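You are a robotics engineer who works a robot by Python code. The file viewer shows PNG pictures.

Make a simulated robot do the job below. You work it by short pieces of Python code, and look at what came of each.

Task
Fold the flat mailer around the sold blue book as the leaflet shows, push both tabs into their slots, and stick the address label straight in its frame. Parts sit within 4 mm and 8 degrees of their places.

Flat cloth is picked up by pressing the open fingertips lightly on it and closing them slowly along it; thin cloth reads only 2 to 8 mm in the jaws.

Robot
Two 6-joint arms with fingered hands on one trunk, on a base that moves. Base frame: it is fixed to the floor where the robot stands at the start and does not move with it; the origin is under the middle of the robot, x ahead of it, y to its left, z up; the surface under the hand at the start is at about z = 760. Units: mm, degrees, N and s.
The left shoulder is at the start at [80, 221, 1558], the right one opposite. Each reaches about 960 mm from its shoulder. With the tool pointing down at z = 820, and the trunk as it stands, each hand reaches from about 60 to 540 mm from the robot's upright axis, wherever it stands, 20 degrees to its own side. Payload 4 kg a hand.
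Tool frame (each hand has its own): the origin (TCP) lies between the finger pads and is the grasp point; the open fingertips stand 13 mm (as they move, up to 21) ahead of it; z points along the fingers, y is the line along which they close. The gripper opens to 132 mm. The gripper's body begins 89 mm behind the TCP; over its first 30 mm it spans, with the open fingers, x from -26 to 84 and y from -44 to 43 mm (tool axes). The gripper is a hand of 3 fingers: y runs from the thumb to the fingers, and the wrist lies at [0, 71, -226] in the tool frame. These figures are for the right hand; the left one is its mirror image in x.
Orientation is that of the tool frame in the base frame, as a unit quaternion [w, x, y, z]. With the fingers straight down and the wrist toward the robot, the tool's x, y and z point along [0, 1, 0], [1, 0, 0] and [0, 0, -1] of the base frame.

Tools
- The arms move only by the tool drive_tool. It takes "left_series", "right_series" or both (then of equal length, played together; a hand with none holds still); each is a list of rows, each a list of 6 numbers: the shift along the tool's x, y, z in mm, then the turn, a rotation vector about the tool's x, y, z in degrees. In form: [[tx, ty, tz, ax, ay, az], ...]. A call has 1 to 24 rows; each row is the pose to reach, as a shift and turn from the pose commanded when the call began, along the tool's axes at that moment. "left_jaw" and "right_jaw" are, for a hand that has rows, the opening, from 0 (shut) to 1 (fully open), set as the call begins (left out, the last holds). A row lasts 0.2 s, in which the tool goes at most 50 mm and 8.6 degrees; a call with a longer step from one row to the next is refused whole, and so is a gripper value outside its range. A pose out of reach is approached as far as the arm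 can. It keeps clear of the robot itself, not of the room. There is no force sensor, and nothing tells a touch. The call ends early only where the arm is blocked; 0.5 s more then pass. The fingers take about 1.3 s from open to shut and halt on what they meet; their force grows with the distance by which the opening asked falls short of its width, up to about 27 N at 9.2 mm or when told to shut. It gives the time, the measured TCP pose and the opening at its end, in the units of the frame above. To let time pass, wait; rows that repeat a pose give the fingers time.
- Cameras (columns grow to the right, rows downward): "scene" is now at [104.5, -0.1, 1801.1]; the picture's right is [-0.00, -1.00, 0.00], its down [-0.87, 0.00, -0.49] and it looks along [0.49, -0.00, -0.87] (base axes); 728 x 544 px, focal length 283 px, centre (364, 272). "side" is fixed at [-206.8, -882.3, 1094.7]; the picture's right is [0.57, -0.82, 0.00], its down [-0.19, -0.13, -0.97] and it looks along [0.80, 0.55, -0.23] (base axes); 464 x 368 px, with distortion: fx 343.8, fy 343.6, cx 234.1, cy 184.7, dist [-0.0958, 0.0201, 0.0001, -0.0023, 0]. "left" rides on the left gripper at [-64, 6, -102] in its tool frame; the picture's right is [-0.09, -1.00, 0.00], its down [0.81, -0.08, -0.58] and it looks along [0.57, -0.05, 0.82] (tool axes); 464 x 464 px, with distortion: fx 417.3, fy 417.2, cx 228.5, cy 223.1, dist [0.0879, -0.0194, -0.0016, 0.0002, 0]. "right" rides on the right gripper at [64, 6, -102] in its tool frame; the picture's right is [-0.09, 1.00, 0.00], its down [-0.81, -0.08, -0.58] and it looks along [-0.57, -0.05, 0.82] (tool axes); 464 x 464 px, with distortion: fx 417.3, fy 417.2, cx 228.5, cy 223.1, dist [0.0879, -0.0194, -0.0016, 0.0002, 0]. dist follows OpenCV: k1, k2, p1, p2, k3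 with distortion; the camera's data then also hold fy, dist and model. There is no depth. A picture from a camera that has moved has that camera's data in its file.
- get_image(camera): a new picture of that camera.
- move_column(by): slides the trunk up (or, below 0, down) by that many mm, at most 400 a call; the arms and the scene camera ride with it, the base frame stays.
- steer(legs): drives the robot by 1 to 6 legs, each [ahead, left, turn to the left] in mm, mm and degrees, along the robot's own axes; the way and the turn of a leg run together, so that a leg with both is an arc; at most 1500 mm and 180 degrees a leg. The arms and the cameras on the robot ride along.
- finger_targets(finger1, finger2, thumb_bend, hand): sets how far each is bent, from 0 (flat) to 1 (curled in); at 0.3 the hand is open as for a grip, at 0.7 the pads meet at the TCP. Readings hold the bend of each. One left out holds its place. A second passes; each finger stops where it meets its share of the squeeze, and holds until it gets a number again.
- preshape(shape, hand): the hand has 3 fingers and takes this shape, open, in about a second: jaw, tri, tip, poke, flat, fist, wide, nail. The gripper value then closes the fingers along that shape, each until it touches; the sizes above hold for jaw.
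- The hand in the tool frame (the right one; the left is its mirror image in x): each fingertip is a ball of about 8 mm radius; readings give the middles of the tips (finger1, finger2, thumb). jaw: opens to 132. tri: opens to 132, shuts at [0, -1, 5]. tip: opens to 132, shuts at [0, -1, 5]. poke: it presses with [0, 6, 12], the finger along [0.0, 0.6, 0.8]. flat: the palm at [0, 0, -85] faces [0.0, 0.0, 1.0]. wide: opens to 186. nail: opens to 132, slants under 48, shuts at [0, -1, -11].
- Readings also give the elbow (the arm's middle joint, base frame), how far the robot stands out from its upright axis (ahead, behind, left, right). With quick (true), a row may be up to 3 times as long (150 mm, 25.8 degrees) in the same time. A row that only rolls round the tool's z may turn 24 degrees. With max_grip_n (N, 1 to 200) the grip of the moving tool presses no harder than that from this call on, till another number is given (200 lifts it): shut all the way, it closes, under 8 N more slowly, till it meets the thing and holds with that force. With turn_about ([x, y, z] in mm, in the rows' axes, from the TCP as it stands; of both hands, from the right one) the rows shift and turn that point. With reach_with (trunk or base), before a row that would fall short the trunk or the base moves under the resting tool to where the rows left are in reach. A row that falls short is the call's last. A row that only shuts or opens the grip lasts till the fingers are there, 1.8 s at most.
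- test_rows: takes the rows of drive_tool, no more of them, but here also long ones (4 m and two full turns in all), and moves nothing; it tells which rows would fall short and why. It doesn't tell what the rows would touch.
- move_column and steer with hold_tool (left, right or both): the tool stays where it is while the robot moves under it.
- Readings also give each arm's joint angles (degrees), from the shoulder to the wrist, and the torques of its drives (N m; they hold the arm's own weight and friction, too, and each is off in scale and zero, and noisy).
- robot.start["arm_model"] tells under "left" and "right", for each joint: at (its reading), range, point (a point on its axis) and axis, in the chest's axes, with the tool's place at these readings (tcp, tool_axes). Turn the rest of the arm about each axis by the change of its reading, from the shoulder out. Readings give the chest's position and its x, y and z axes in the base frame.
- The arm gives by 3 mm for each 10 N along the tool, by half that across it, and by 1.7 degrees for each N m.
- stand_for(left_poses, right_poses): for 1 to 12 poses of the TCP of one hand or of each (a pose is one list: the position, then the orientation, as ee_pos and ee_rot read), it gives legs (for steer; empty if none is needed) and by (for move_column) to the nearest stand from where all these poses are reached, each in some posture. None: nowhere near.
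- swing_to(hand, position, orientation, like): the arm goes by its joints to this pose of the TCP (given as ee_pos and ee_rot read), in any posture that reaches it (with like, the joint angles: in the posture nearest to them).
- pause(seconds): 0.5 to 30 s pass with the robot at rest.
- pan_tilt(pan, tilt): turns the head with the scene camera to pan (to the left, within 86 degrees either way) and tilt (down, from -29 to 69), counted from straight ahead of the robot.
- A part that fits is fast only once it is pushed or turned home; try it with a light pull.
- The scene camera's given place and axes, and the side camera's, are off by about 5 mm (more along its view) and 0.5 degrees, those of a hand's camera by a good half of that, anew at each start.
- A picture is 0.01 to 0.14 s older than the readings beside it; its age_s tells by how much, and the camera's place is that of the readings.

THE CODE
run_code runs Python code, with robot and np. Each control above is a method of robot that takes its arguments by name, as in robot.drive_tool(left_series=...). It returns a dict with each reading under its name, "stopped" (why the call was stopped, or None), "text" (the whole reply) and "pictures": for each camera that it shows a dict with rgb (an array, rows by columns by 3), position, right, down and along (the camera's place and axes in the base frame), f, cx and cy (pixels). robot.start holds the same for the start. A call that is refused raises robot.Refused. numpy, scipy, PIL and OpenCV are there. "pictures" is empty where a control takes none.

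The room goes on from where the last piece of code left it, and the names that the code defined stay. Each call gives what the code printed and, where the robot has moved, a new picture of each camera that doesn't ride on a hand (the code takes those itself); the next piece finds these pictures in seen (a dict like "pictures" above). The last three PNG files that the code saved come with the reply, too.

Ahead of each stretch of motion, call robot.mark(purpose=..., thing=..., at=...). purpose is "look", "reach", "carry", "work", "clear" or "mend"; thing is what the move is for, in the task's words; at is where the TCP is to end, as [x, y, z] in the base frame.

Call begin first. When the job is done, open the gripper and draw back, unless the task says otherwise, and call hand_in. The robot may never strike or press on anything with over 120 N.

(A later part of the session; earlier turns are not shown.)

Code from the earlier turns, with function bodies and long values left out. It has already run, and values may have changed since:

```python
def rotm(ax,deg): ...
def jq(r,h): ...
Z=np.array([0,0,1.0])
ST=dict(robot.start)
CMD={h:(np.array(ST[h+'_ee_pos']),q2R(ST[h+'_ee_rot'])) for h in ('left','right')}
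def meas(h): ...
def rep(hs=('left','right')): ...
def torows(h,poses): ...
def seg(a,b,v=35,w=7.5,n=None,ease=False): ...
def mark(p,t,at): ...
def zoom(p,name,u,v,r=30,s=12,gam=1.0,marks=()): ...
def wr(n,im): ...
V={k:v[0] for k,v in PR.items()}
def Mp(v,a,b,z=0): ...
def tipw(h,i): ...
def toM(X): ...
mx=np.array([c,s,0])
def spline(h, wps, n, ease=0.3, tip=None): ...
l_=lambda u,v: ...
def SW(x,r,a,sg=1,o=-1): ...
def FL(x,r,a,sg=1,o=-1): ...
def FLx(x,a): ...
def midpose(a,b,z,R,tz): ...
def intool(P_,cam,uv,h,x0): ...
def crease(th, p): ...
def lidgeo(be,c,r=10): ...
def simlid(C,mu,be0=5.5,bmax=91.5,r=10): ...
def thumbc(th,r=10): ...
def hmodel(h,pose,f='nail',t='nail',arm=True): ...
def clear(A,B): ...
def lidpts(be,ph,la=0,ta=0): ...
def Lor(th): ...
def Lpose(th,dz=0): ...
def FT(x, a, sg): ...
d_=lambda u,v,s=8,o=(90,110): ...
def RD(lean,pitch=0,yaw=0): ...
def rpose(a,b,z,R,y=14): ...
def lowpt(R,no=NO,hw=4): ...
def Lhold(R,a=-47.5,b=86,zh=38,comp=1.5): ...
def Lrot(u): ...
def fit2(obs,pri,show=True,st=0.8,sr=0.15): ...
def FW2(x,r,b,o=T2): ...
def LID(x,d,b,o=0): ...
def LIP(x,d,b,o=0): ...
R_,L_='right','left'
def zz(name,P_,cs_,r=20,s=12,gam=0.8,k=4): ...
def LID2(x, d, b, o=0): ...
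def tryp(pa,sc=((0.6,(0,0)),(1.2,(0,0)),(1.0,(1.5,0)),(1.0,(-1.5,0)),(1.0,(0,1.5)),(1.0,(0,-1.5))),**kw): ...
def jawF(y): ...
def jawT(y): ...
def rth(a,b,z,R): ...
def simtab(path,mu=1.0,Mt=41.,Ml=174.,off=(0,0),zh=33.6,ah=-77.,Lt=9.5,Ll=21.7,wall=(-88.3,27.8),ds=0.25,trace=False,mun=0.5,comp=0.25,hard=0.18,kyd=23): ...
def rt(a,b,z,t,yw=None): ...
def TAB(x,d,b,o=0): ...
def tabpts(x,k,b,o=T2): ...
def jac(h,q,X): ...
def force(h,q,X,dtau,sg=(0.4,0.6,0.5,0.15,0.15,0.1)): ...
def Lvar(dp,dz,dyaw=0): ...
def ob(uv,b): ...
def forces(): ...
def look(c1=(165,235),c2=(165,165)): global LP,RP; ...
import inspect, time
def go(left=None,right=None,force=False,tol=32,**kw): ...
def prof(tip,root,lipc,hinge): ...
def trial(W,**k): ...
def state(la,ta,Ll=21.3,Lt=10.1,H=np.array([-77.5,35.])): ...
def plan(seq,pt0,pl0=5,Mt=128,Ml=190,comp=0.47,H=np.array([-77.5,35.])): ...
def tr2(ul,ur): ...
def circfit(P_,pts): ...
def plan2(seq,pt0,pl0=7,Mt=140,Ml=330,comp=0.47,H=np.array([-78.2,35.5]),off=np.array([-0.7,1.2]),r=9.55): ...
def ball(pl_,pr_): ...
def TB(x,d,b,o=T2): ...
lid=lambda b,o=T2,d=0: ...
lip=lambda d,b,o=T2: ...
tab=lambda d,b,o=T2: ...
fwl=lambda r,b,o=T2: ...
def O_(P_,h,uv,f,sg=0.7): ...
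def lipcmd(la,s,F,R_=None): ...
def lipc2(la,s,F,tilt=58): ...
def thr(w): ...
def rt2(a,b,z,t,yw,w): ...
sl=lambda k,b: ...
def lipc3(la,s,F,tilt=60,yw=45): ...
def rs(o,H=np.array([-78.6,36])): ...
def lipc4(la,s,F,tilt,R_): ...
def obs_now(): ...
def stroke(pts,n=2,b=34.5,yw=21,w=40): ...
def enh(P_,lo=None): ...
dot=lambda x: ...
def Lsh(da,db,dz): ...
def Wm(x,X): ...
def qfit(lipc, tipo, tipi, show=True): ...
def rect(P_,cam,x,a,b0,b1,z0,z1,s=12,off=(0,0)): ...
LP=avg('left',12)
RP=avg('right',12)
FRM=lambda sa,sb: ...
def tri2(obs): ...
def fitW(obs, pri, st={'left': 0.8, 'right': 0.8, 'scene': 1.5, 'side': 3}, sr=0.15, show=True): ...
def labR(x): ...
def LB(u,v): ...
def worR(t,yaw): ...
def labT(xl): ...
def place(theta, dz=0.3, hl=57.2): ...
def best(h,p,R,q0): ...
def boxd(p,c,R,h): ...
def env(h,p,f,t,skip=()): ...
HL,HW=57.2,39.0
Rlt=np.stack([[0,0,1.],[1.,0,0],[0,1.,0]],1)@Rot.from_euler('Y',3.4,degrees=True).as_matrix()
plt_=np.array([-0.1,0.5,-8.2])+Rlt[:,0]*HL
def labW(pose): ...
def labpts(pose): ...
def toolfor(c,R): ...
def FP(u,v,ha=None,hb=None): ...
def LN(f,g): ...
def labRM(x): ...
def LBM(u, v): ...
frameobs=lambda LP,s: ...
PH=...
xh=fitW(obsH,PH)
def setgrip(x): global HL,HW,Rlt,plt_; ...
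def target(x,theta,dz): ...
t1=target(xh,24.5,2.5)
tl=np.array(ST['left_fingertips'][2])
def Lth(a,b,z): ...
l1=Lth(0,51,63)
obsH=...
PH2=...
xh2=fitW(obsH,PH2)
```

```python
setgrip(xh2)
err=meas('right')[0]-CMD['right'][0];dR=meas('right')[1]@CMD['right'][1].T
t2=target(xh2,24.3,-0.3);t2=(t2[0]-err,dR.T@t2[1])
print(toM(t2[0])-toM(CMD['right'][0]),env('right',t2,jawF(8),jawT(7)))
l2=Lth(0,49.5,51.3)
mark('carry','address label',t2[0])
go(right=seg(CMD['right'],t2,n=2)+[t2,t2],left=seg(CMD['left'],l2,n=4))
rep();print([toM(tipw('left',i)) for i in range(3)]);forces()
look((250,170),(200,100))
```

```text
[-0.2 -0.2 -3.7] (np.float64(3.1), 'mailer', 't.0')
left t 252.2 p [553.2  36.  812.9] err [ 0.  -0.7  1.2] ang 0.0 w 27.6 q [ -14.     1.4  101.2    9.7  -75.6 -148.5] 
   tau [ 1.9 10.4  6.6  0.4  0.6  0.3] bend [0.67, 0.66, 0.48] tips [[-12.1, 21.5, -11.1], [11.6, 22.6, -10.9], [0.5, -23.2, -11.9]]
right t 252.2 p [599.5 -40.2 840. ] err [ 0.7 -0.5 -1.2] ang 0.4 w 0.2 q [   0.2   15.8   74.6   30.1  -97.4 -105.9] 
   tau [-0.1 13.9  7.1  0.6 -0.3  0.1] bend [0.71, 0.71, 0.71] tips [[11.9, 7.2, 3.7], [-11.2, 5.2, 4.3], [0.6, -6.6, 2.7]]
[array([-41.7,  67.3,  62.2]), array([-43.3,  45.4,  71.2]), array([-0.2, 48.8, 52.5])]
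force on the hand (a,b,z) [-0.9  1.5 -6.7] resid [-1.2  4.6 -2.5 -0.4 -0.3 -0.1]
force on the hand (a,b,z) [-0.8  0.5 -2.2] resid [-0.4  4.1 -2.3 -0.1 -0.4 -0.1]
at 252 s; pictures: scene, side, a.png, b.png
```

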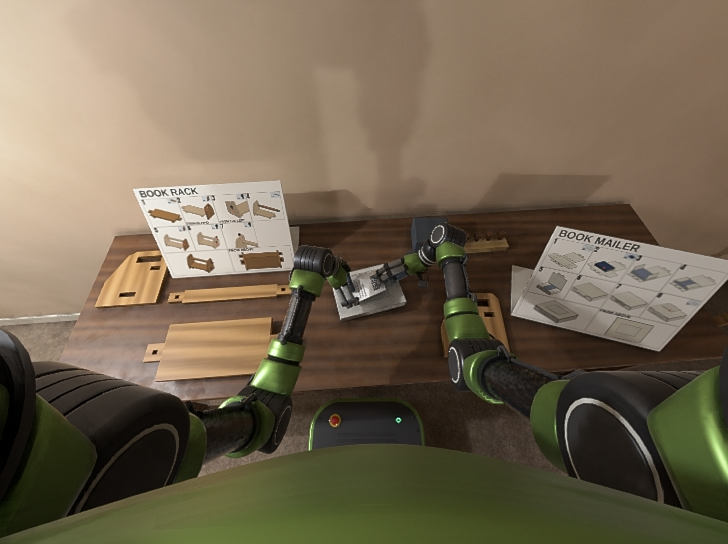

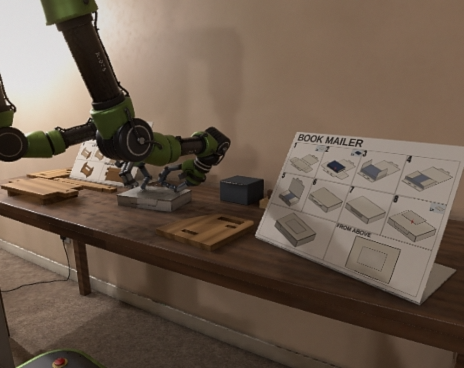

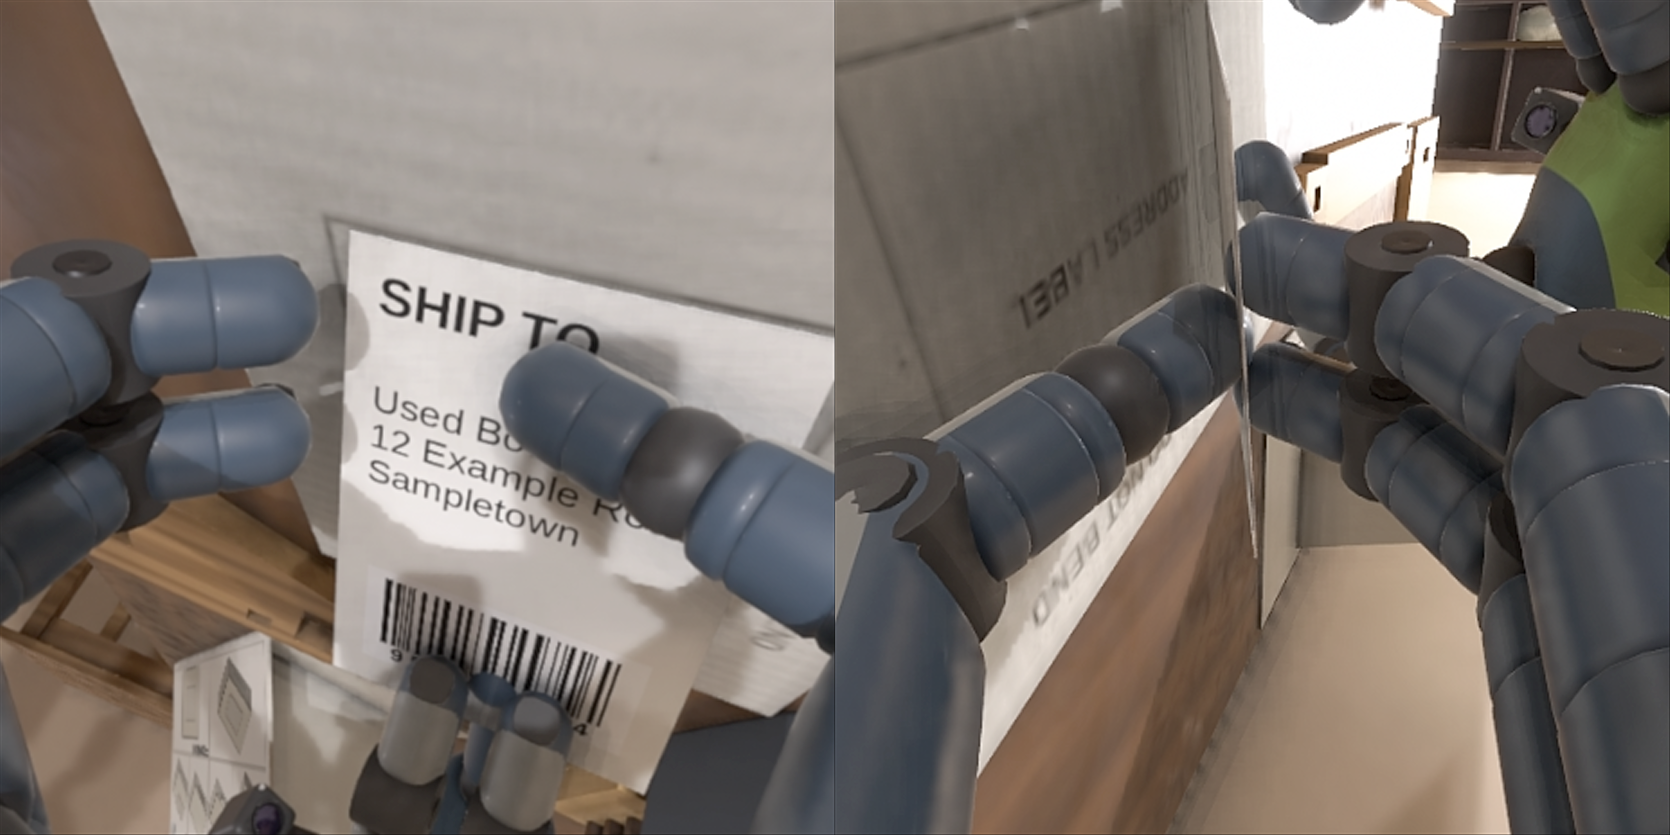

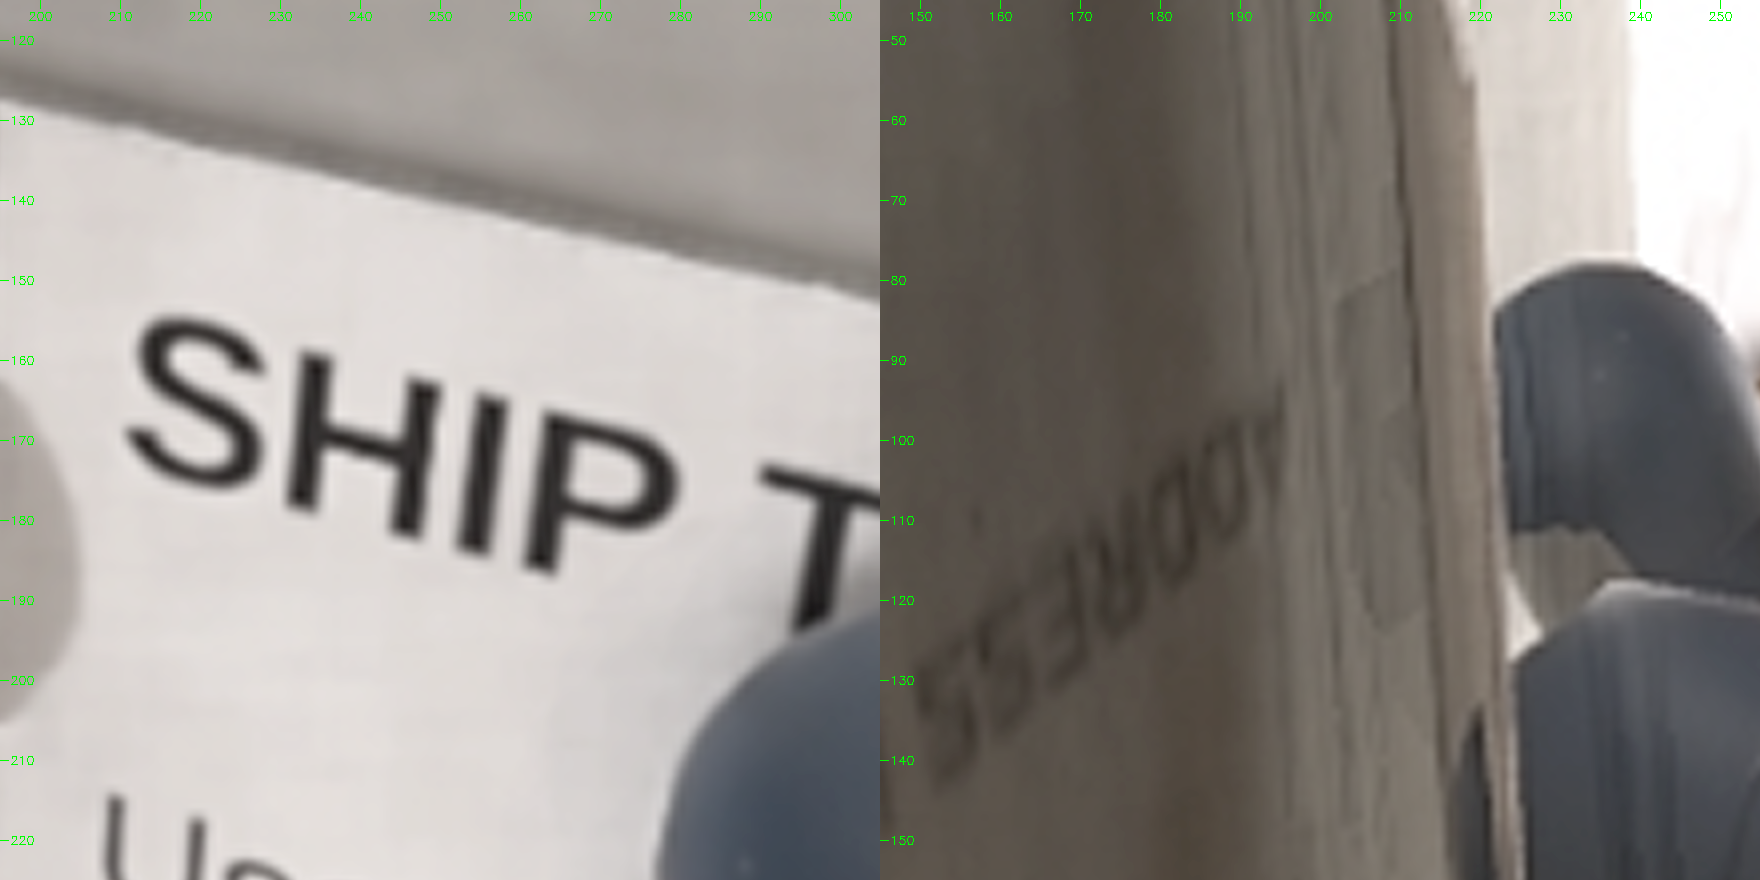

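```python
RPt,LPt=RP,LP
l3=Lth(0,49.5,48.3)
mark('work','address label',l3[0])
go(left=seg(CMD['left'],l3,n=2))
rep(('left',));print(toM(tipw('left',2)))
c,R=labW(CMD['right']);u=R[:,0]
r1=(CMD['right'][0]-u*6+Z*3,CMD['right'][1]);r2=(CMD['right'][0]-u*22+Z*1,CMD['right'][1]);r3=(CMD['right'][0]-u*50+Z*4,CMD['right'][1])
l4=Lth(0,49.5,43.5)
mark('clear','address label',r3[0])
go(right=[r1]+seg(r1,r2,n=2)+seg(r2,r3,n=2),left=[CMD['left']]+seg(CMD['left'],l4,n=3),right_jaw=12/186)
rep();print([toM(tipw('left',i)) for i in range(3)]);forces()
look((220,160),(200,100))
```

```text
left t 252.9 p [552.1  36.2 810.6] err [-1.1 -0.5  1.9] ang 0.1 w 27.7 q [ -14.1    1.2  101.1    9.7  -75.1 -148.5] 
   tau [2.1 8.1 5.5 0.4 0.3 0.2] bend [0.67, 0.66, 0.48] tips [[-12.1, 21.5, -11.1], [11.6, 22.6, -10.9], [0.0, -21.9, -12.1]]
[-2.3 50.  50.6]
left t 254.5 p [555.   35.4 807.2] err [ 1.8 -1.3  3.3] ang 0.4 w 27.5 q [ -14.     1.3  100.3    9.8  -74.2 -148.8] 
   tau [ 2.8  6.9  5.2 -0.4  0.1  0.2] bend [0.67, 0.66, 0.48] tips [[-12.1, 21.5, -11.1], [11.6, 22.6, -10.9], [-0.1, -20.9, -13.3]]
right t 254.5 p [611.6 -86.6 863.3] err [ 0.4 -3.1 -2.5] ang 0.4 w 12.8 q [   5.4   18.    75.4   29.8 -102.6 -108.9] 
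   tau [ 0.2 15.2  6.7  0.6 -0.4  0.1] bend [0.67, 0.67, 0.66] tips [[11.4, 13.6, 4.9], [-12.5, 13.9, 5.7], [-0.2, -14.6, 4.0]]
[array([-40.1,  66.3,  56.3]), array([-41.8,  44.4,  65.4]), array([-0.2, 49.1, 48.7])]
force on the hand (a,b,z) [-1.   2.6 -8.1] resid [-1.3  5.  -3.3 -0.4 -0.3 -0.1]
force on the hand (a,b,z) [-0.5 -2.3  1.8] resid [-0.4  3.3 -1.8 -0.2 -0.4  0.1]
at 255 s; pictures: scene, side, a.png, b.png
```

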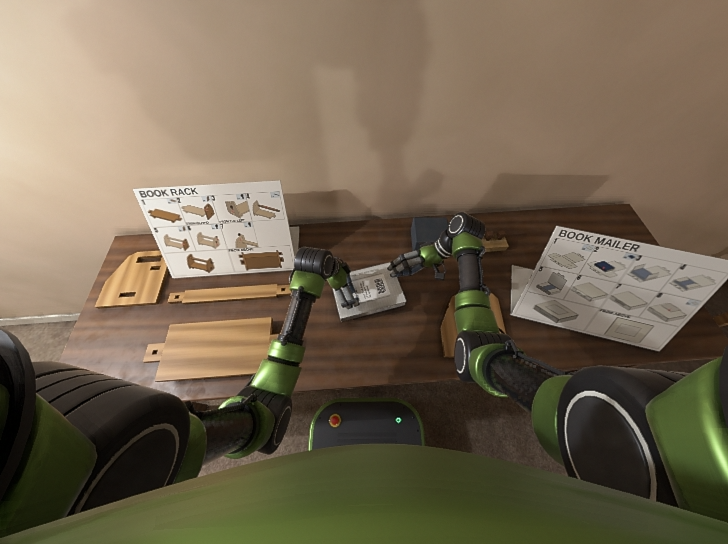

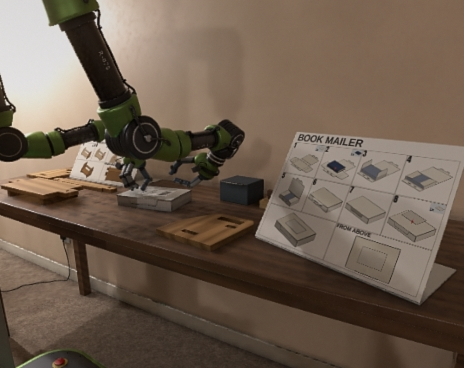

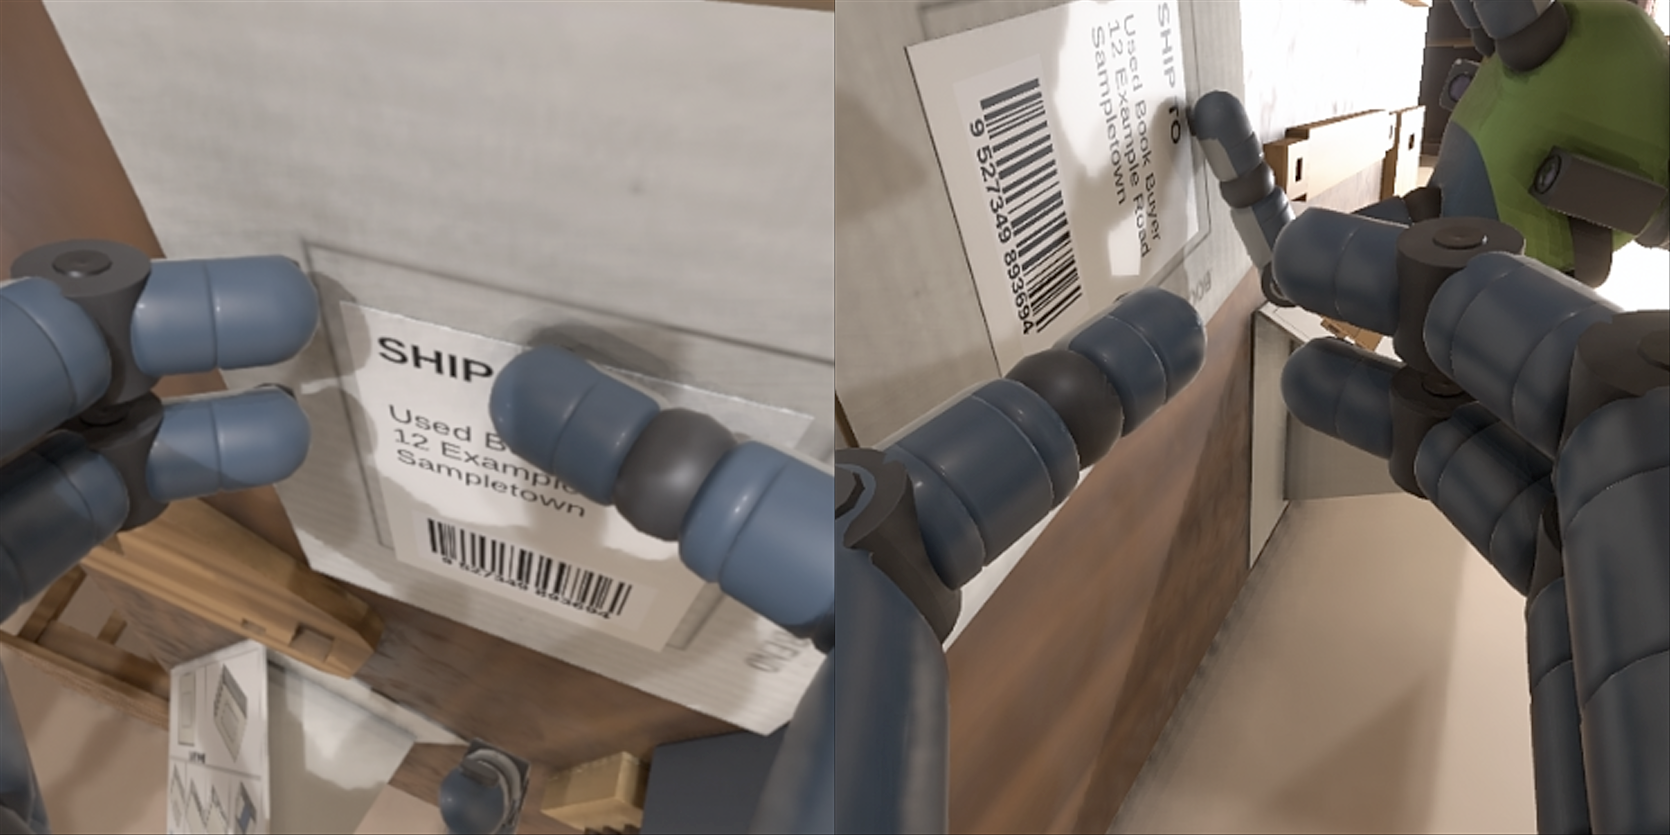

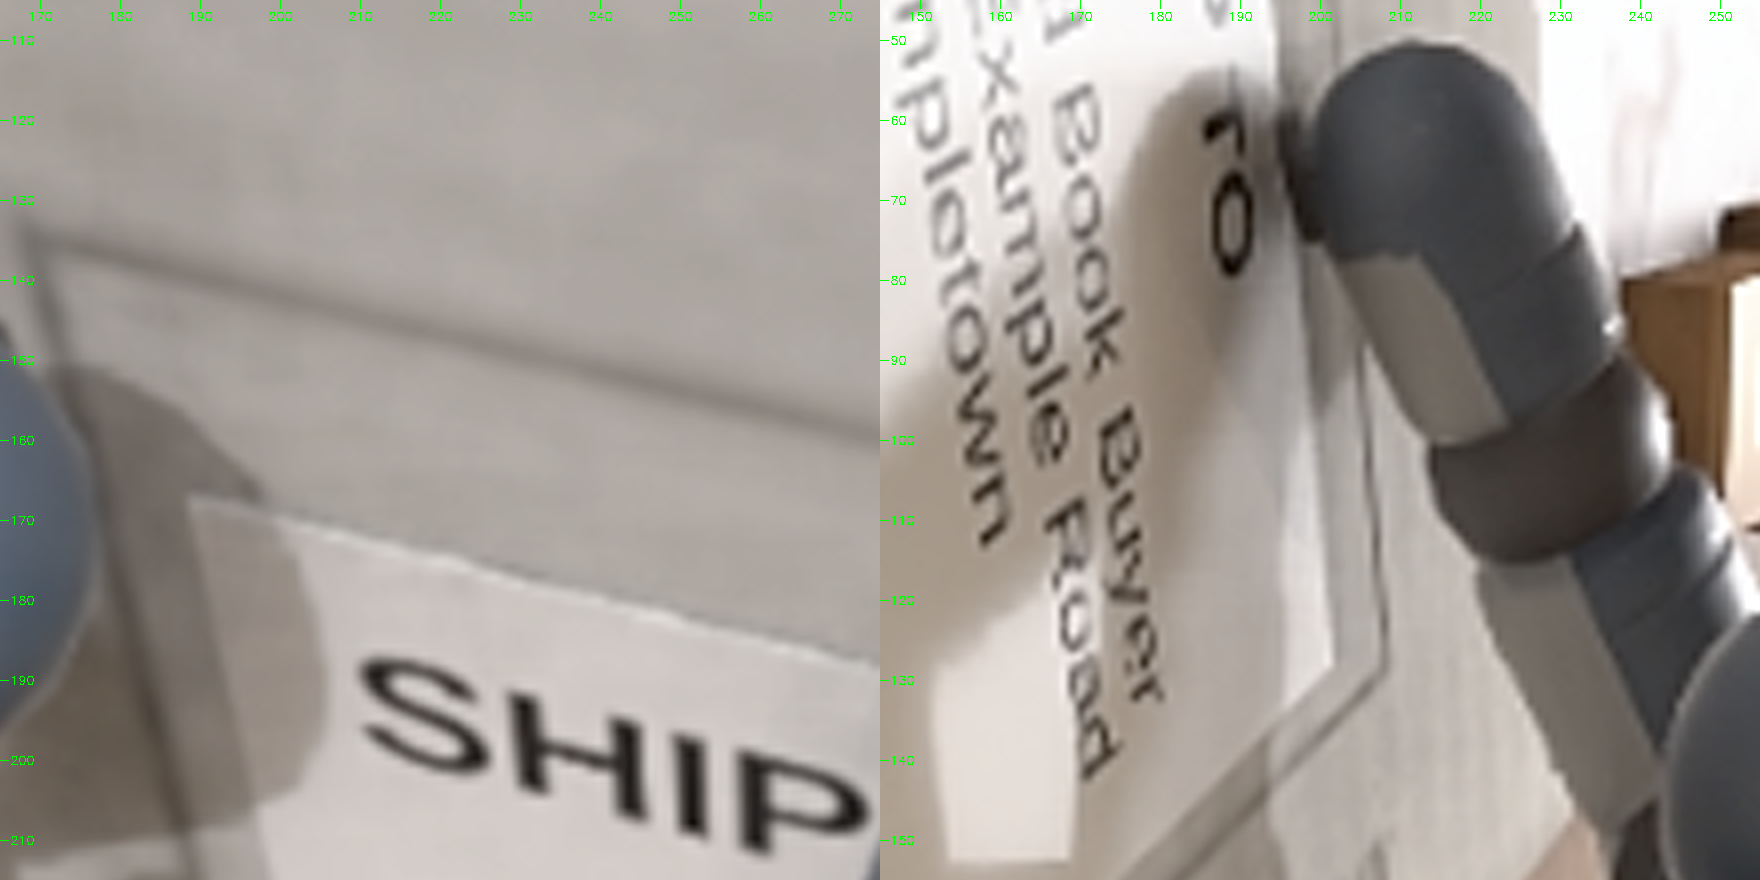

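```python
LPs,RPs=LP,RP
zz('a.png',LP,[(170,135),(189,167),(452,231),(222,311),(371,360),(213,303),(381,361),(172,315)],r=14,s=16,gam=1.0)
zz('b.png',RP,[(40,26),(202,128),(208,129),(49,5),(92,200),(195,60),(190,10),(201,10)],r=14,s=16,gam=1.0)
wr('c.png',zoom(RP,None,205,68,22,20,0.7))
```

```text
at 255 s; pictures: a.png, b.png, c.png
```

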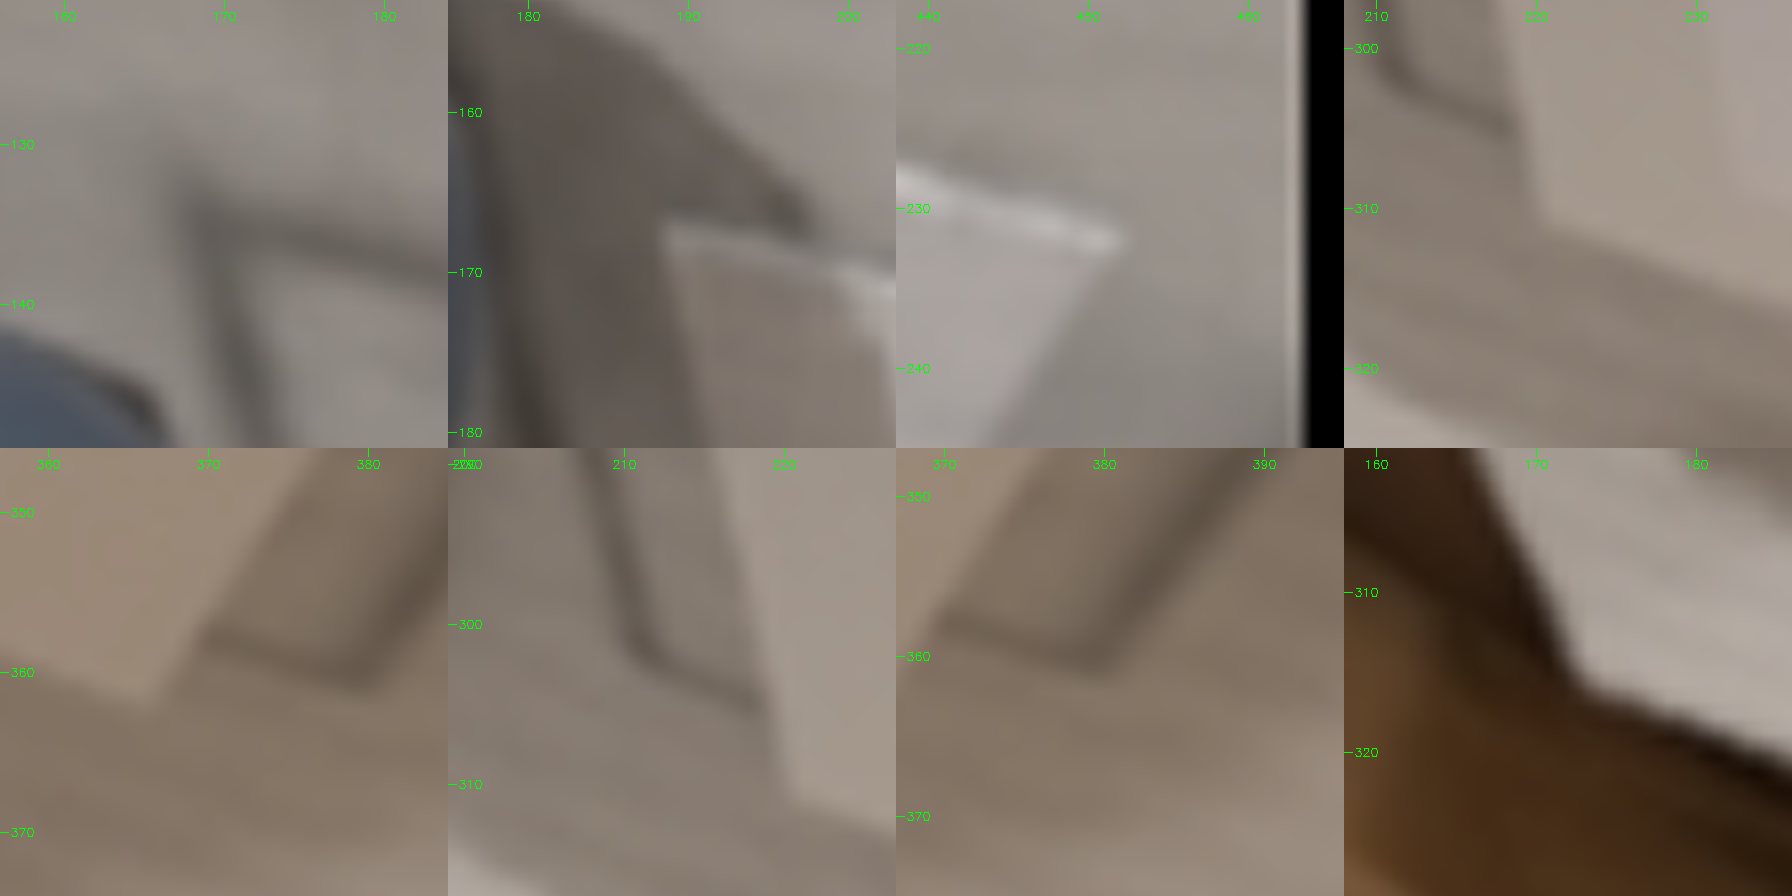

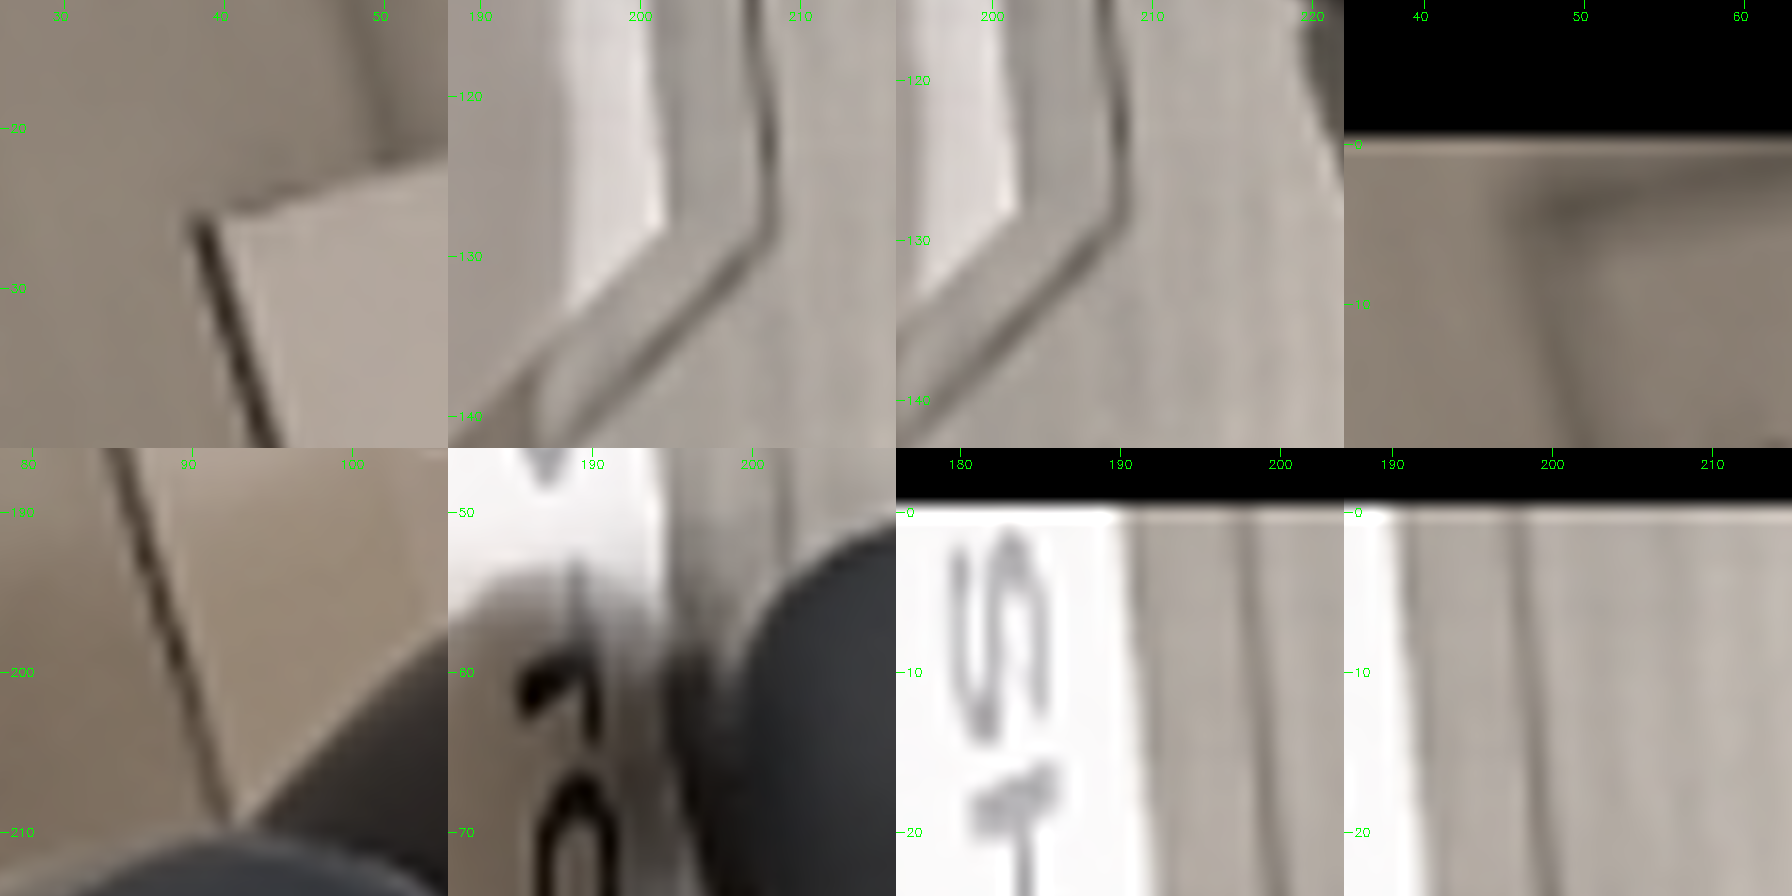

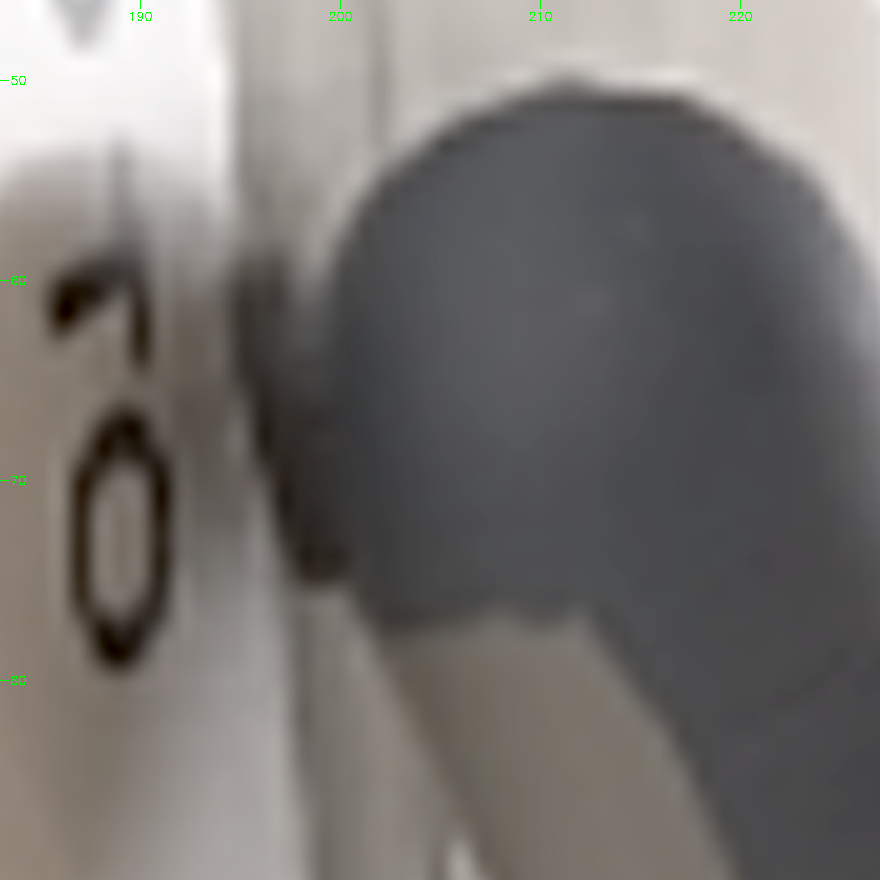

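```python
obsS=[O_(LP,L_,(169.3,134.6),FP(-1,1),0.5),O_(LP,L_,(211.3,302.3),FP(-1,-1),0.5),O_(LP,L_,(379.7,360),FP(1,-1),0.5),O_(LP,L_,(172.7,316.2),FP(-1,-1,74.4,105.5),1),
 O_(LP,L_,(188.3,166.8),LBM(1,1),0.5),O_(LP,L_,(452.3,232),LBM(1,-1),0.5),O_(LP,L_,(220.5,310.6),LBM(-1,1),0.6),O_(LP,L_,(366.4,362.3),LBM(-1,-1),0.6),
 O_(RP,R_,(39.3,25.8),LBM(-1,1),0.5),O_(RP,R_,(201.7,128.2),LBM(1,-1),0.5),O_(RP,R_,(208.2,129),FP(1,1),0.5),O_(RP,R_,(47.5,4.3),FP(-1,-1),0.6),
 O_(RP,R_,[(43.5,38),(92.7,208)],LN(LBM(-1,1),LBM(-1,-1)),0.5),O_(RP,R_,[(190.3,2),(194.5,48)],LN(LBM(1,1),LBM(1,-1)),0.5),O_(RP,R_,[(197.8,2),(202,52)],LN(FP(-1,1),FP(1,1)),0.5)]
PH3=dict(PH2,ez=(37.3,2),pit=(0,2),rol=(0,1),eb=(48,6),hl=(57.1,0.2),hw=(38.2,0.15))
xs=fitW(obsS,PH3)
def offs(x):
    c=LBM(0,0)(x);d=toM(c)-np.array([x['ua'],x['ub'],x['uz']]);print('label centre off frame: a %.1f b %.1f z %.1f  yaw %.1f'%(*d,x['yaw']-x['fy']));return d
offs(xs)
```

```text
ua=-2.1(0.5) ub=2.2(0.6) uz=36.8(0.3) fy=-0.1(0.1) fp=0.0(0.2) fa=42.9(0.1) fb=59.6(0.2) ea=-2.3(0.5) eb=50.2(0.6) ez=37.4(0.4) yaw=0.1(0.1) rol=-0.2(0.2) pit=0.0(0.1) hl=57.0(0.1) hw=38.2(0.1) 
 res [0.2, 0.5, 0.1, 0.4, 0.1, 0.0, 0.3, 0.2, 0.5, 0.4, 0.3, 0.4, 0.5, 0.1, 0.7] 
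 cam [-0.3, -0.4, -0.0, -0.0, 0.0, 0.0, 0.5, -0.4, 0.2, 0.0, -0.1, -0.0]
label centre off frame: a -0.1 b -9.1 z 0.7  yaw 0.2
at 255 s; pictures: none, as the robot has not moved
```

```python
tl=np.array([0.5,-23.2,-11.9])
wl=[Lth(0,52,58),Lth(-1,10,66),Lth(-2,-62,62),Lth(-2,-72,54),Lth(-2,-72,45.3)]
PL=spline('left',wl,9,0.4,tl)
Rr=rotm(Z,-22)@rotm(mx,-4)@CMD['right'][1]
rp=(np.array([603,-172,893.]),Rr)
PRt=seg(CMD['right'],rp,n=6,ease=True)
PRt=PRt+[rp]*3
for l,r in zip(PL,PRt): print(toM(l[0]+l[1]@tl),clear(hmodel('left',l,jawF(22),jawT(23)),hmodel('right',r,jawF(30),jawT(30))),env('right',r,jawF(30),jawT(30)))
print(robot.test_rows(right_series=torows('right',PRt),left_series=torows('left',PL))['text'][:200])
print(best('left',*PL[-1],np.array(jq(ST,'left'))),best('right',*rp,np.array(jq(ST,'right'))))
cam=rp[0]+Rr@np.array([64,6,-102]);ax=Rr@np.array([-0.57,-0.05,0.82]);print([round(np.degrees(np.arccos((Mp(V,a,b,37)-cam)@ax/np.linalg.norm(Mp(V,a,b,37)-cam)))) for a in (-42,38) for b in (-60,60)])
```

```text
[ 0.  52.  56.7] (120, 'f+12.1', 'f+12.2') (np.float64(29.2), 'mailer', 't.1')
[-0.2 45.4 62. ] (125, 'f+12.1', 'f+12.2') (np.float64(35.0), 'mailer', 't.2')
[-0.7 23.7 65.4] (120, 'f+12.1', 'f+12.2') (np.float64(45.3), 'mailer', 't.2')
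[-1.2  1.9 66. ] (115, 'f+12.1', 'f+12.2') (np.float64(59.0), 'mailer', 't.2')
[ -1.5 -19.   65.5] (110, 'f+12.0', 'f+12.2') (np.float64(67.8), 'panel', 't.0')
[ -1.8 -39.2  64.4] (100, 'f+12.0', 'f+12.2') (np.float64(70.3), 'panel', 't.0')
[ -2.  -56.5  62.7] (85, 'f+12.0', 'f+12.2') (np.float64(70.3), 'panel', 't.0')
[ -2.  -70.8  56.8] (73, 'f+12.0', 'f+12.2') (np.float64(70.3), 'panel', 't.0')
[ -2.  -72.   45.3] (76, 'f+12.0', 'f+12.2') (np.float64(70.3), 'panel', 't.0')
every row is in reach
left fingertips at the last pose, as now bent (base frame): [[563.0, -68.0, 819.0], [568.0, -89.0, 828.0], [607.0, -74.0, 810.0]]
right fingertips at the last pose, as now bent (
[ -27.4   11.8   87.5    3.4  -71.  -135.3] [  17.2    8.3   95.8   27.5 -106.9  -95.7]
[32, 39, 16, 27]
at 255 s; pictures: scene, side
```

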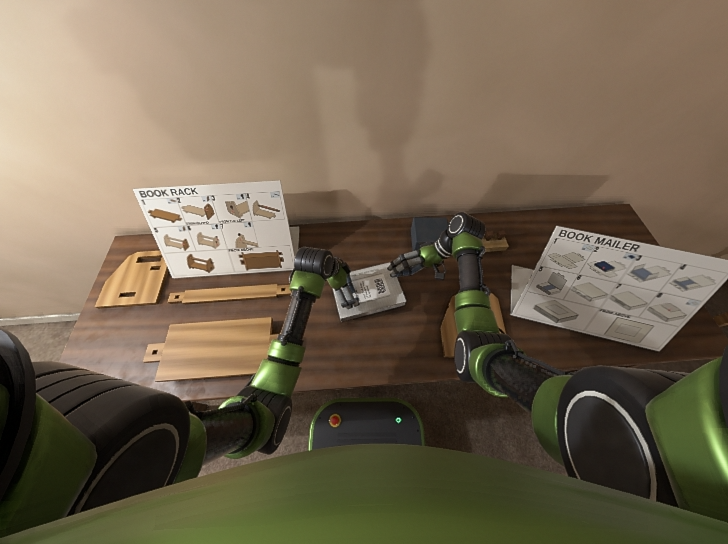

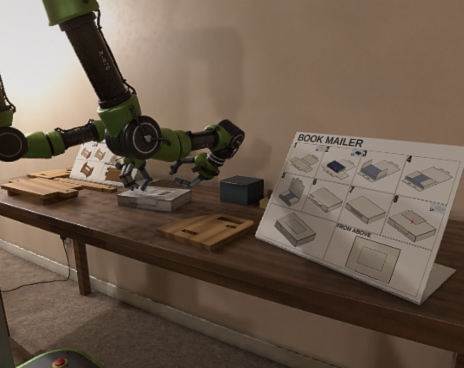

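```python
wl=[Lth(0,52,58),Lth(-1,10,66),Lth(-2,-62,63),Lth(-2,-73,56)]
PL=spline('left',wl,8,0.4,tl)+[Lth(-2,-73,50),Lth(-2,-73,45.5)]
Rr=rotm(Z,-12)@rotm(mx,-2)@CMD['right'][1]
rp=(np.array([618,-165,888.]),Rr)
print(best('right',*rp,np.array(jq(ST,'right'))))
PRt=seg(CMD['right'],rp,n=6,ease=True)
mark('mend','address label',PL[-1][0])
go(left=PL,right=PRt,right_jaw=60/186,max_grip_n=200)
rep();print([toM(tipw('left',i)) for i in range(3)])
look((260,190),(150,100))
```

```text
[  15.4   15.    85.    28.5 -107.3 -104.5]
left t 257.0 p [583.8 -81.3 807.4] err [0.2 0.6 1.5] ang 0.1 w 27.7 q [ -27.4   12.2   87.     3.3  -70.5 -135.3] 
   tau [ 2.6 12.   5.2  0.   0.2  0.2] bend [0.67, 0.66, 0.48] tips [[-12.1, 21.5, -11.1], [11.6, 22.6, -10.9], [0.1, -21.8, -12.5]]
right t 257.0 p [ 619.4 -164.7  885.8] err [ 1.4  0.3 -2.2] ang 0.3 w 59.6 q [  15.4   15.5   84.    28.4 -106.7 -105. ] 
   tau [-0.1 14.3  6.9  0.6 -0.2  0.1] bend [0.52, 0.52, 0.52] tips [[12.4, 37.9, 4.7], [-11.7, 38.5, 5.1], [0.0, -39.3, 3.6]]
[array([-43.1, -54. ,  56.6]), array([-44.8, -75.8,  65.7]), array([ -2.7, -71.7,  47.9])]
at 257 s; pictures: scene, side, a.png, b.png
```

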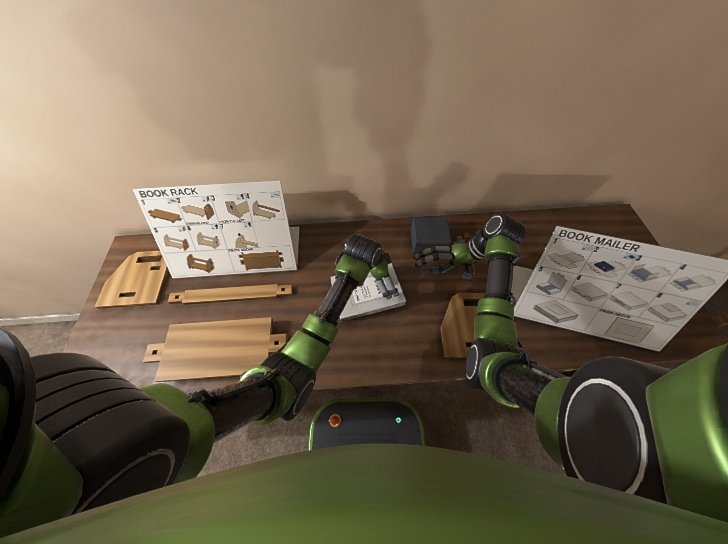

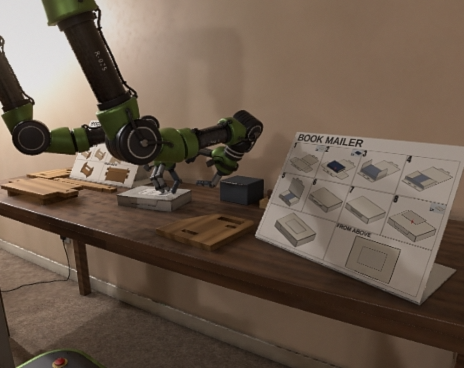

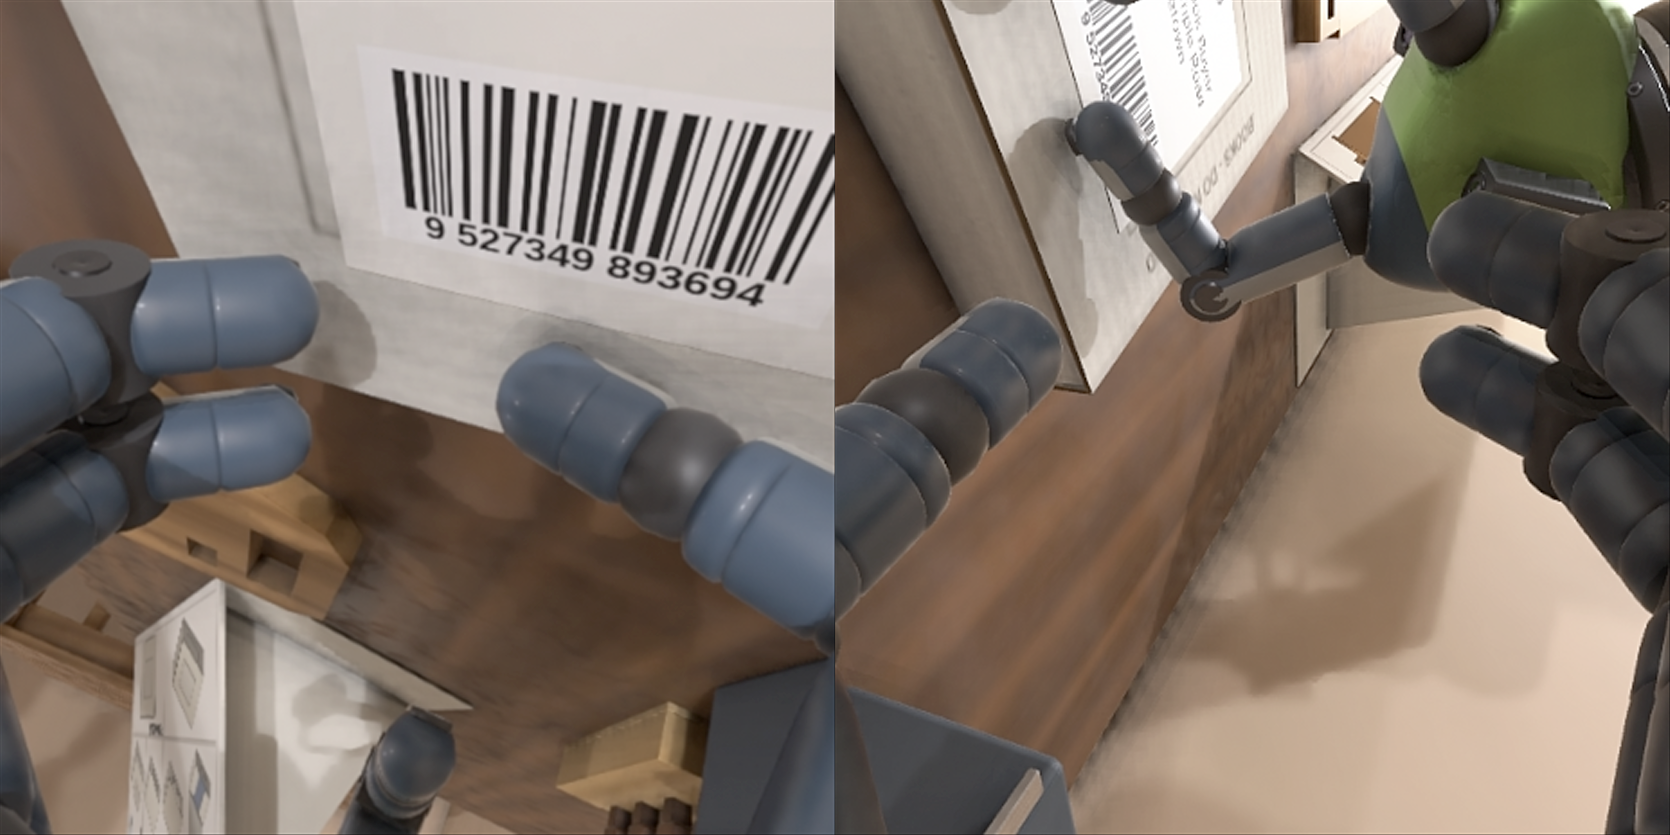

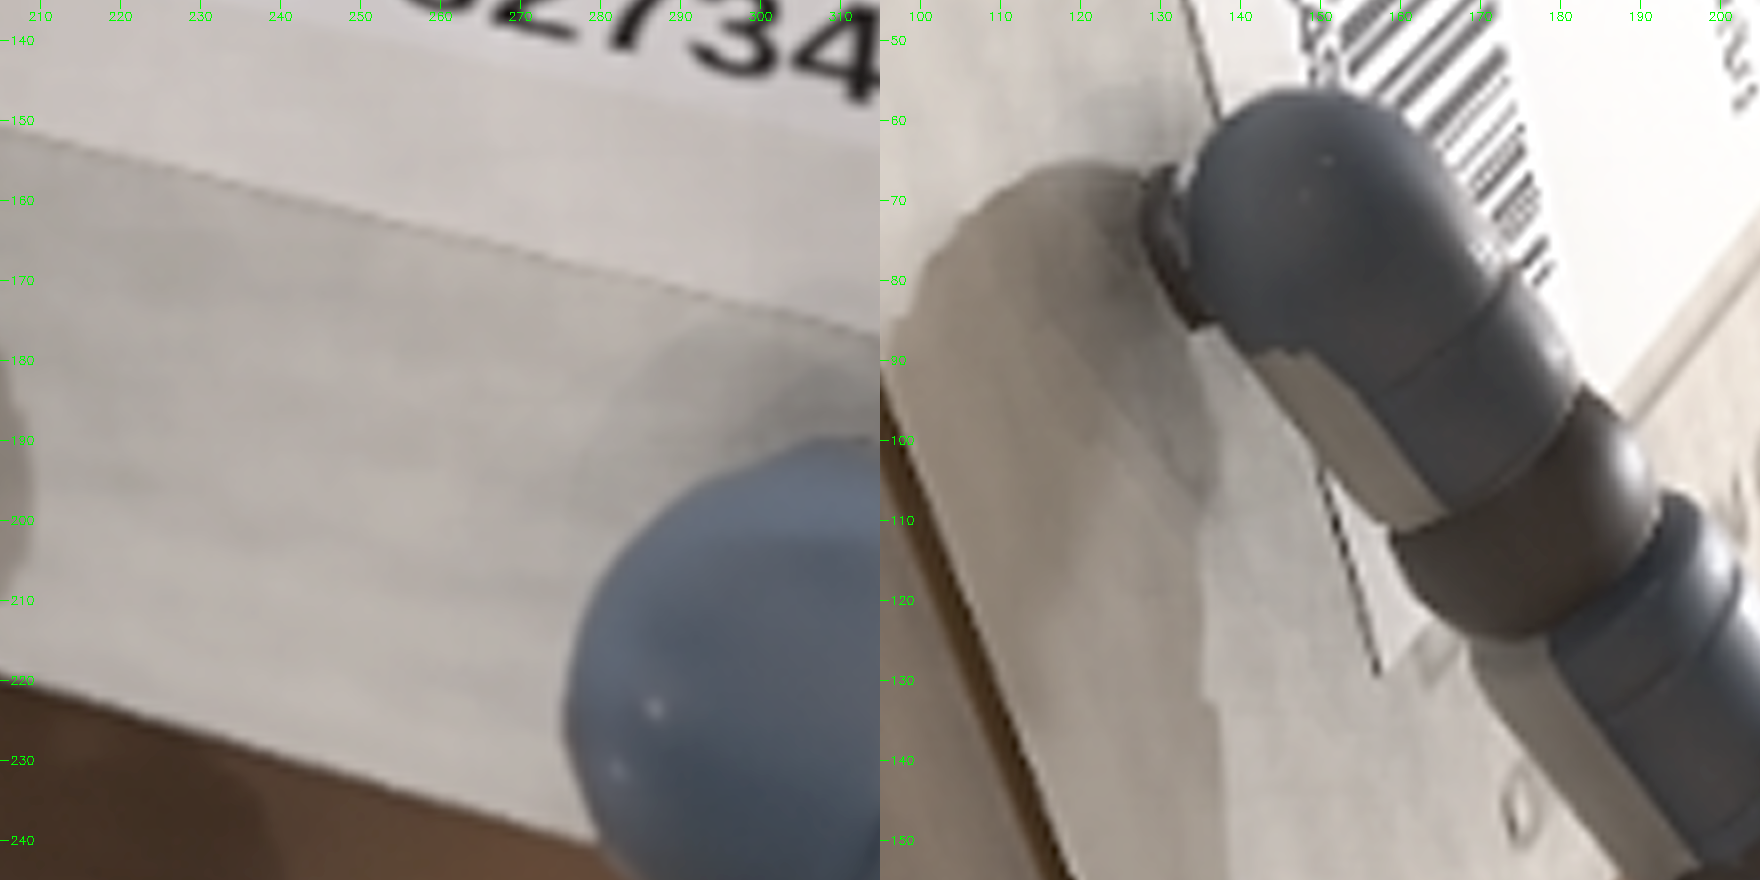

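```python
import inspect
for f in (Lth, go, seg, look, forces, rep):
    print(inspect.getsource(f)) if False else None
rep()
look('left','right')
print(forces())
import time; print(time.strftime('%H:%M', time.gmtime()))
```

```text
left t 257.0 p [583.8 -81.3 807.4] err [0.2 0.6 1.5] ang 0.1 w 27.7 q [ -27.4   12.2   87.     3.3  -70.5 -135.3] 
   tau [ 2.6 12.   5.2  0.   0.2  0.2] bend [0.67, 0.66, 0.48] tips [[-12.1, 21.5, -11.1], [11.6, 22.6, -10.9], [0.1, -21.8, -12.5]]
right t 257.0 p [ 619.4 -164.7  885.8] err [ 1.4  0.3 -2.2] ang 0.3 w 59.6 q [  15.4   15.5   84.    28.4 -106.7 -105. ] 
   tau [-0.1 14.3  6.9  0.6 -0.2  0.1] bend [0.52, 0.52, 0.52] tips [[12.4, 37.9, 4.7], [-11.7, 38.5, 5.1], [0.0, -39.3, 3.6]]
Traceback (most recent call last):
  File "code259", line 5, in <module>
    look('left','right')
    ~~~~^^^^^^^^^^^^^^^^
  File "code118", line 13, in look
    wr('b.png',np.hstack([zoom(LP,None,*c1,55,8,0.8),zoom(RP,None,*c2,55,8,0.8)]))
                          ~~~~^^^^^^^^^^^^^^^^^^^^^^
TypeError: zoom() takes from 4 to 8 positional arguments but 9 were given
at 257 s; pictures: a.png
```

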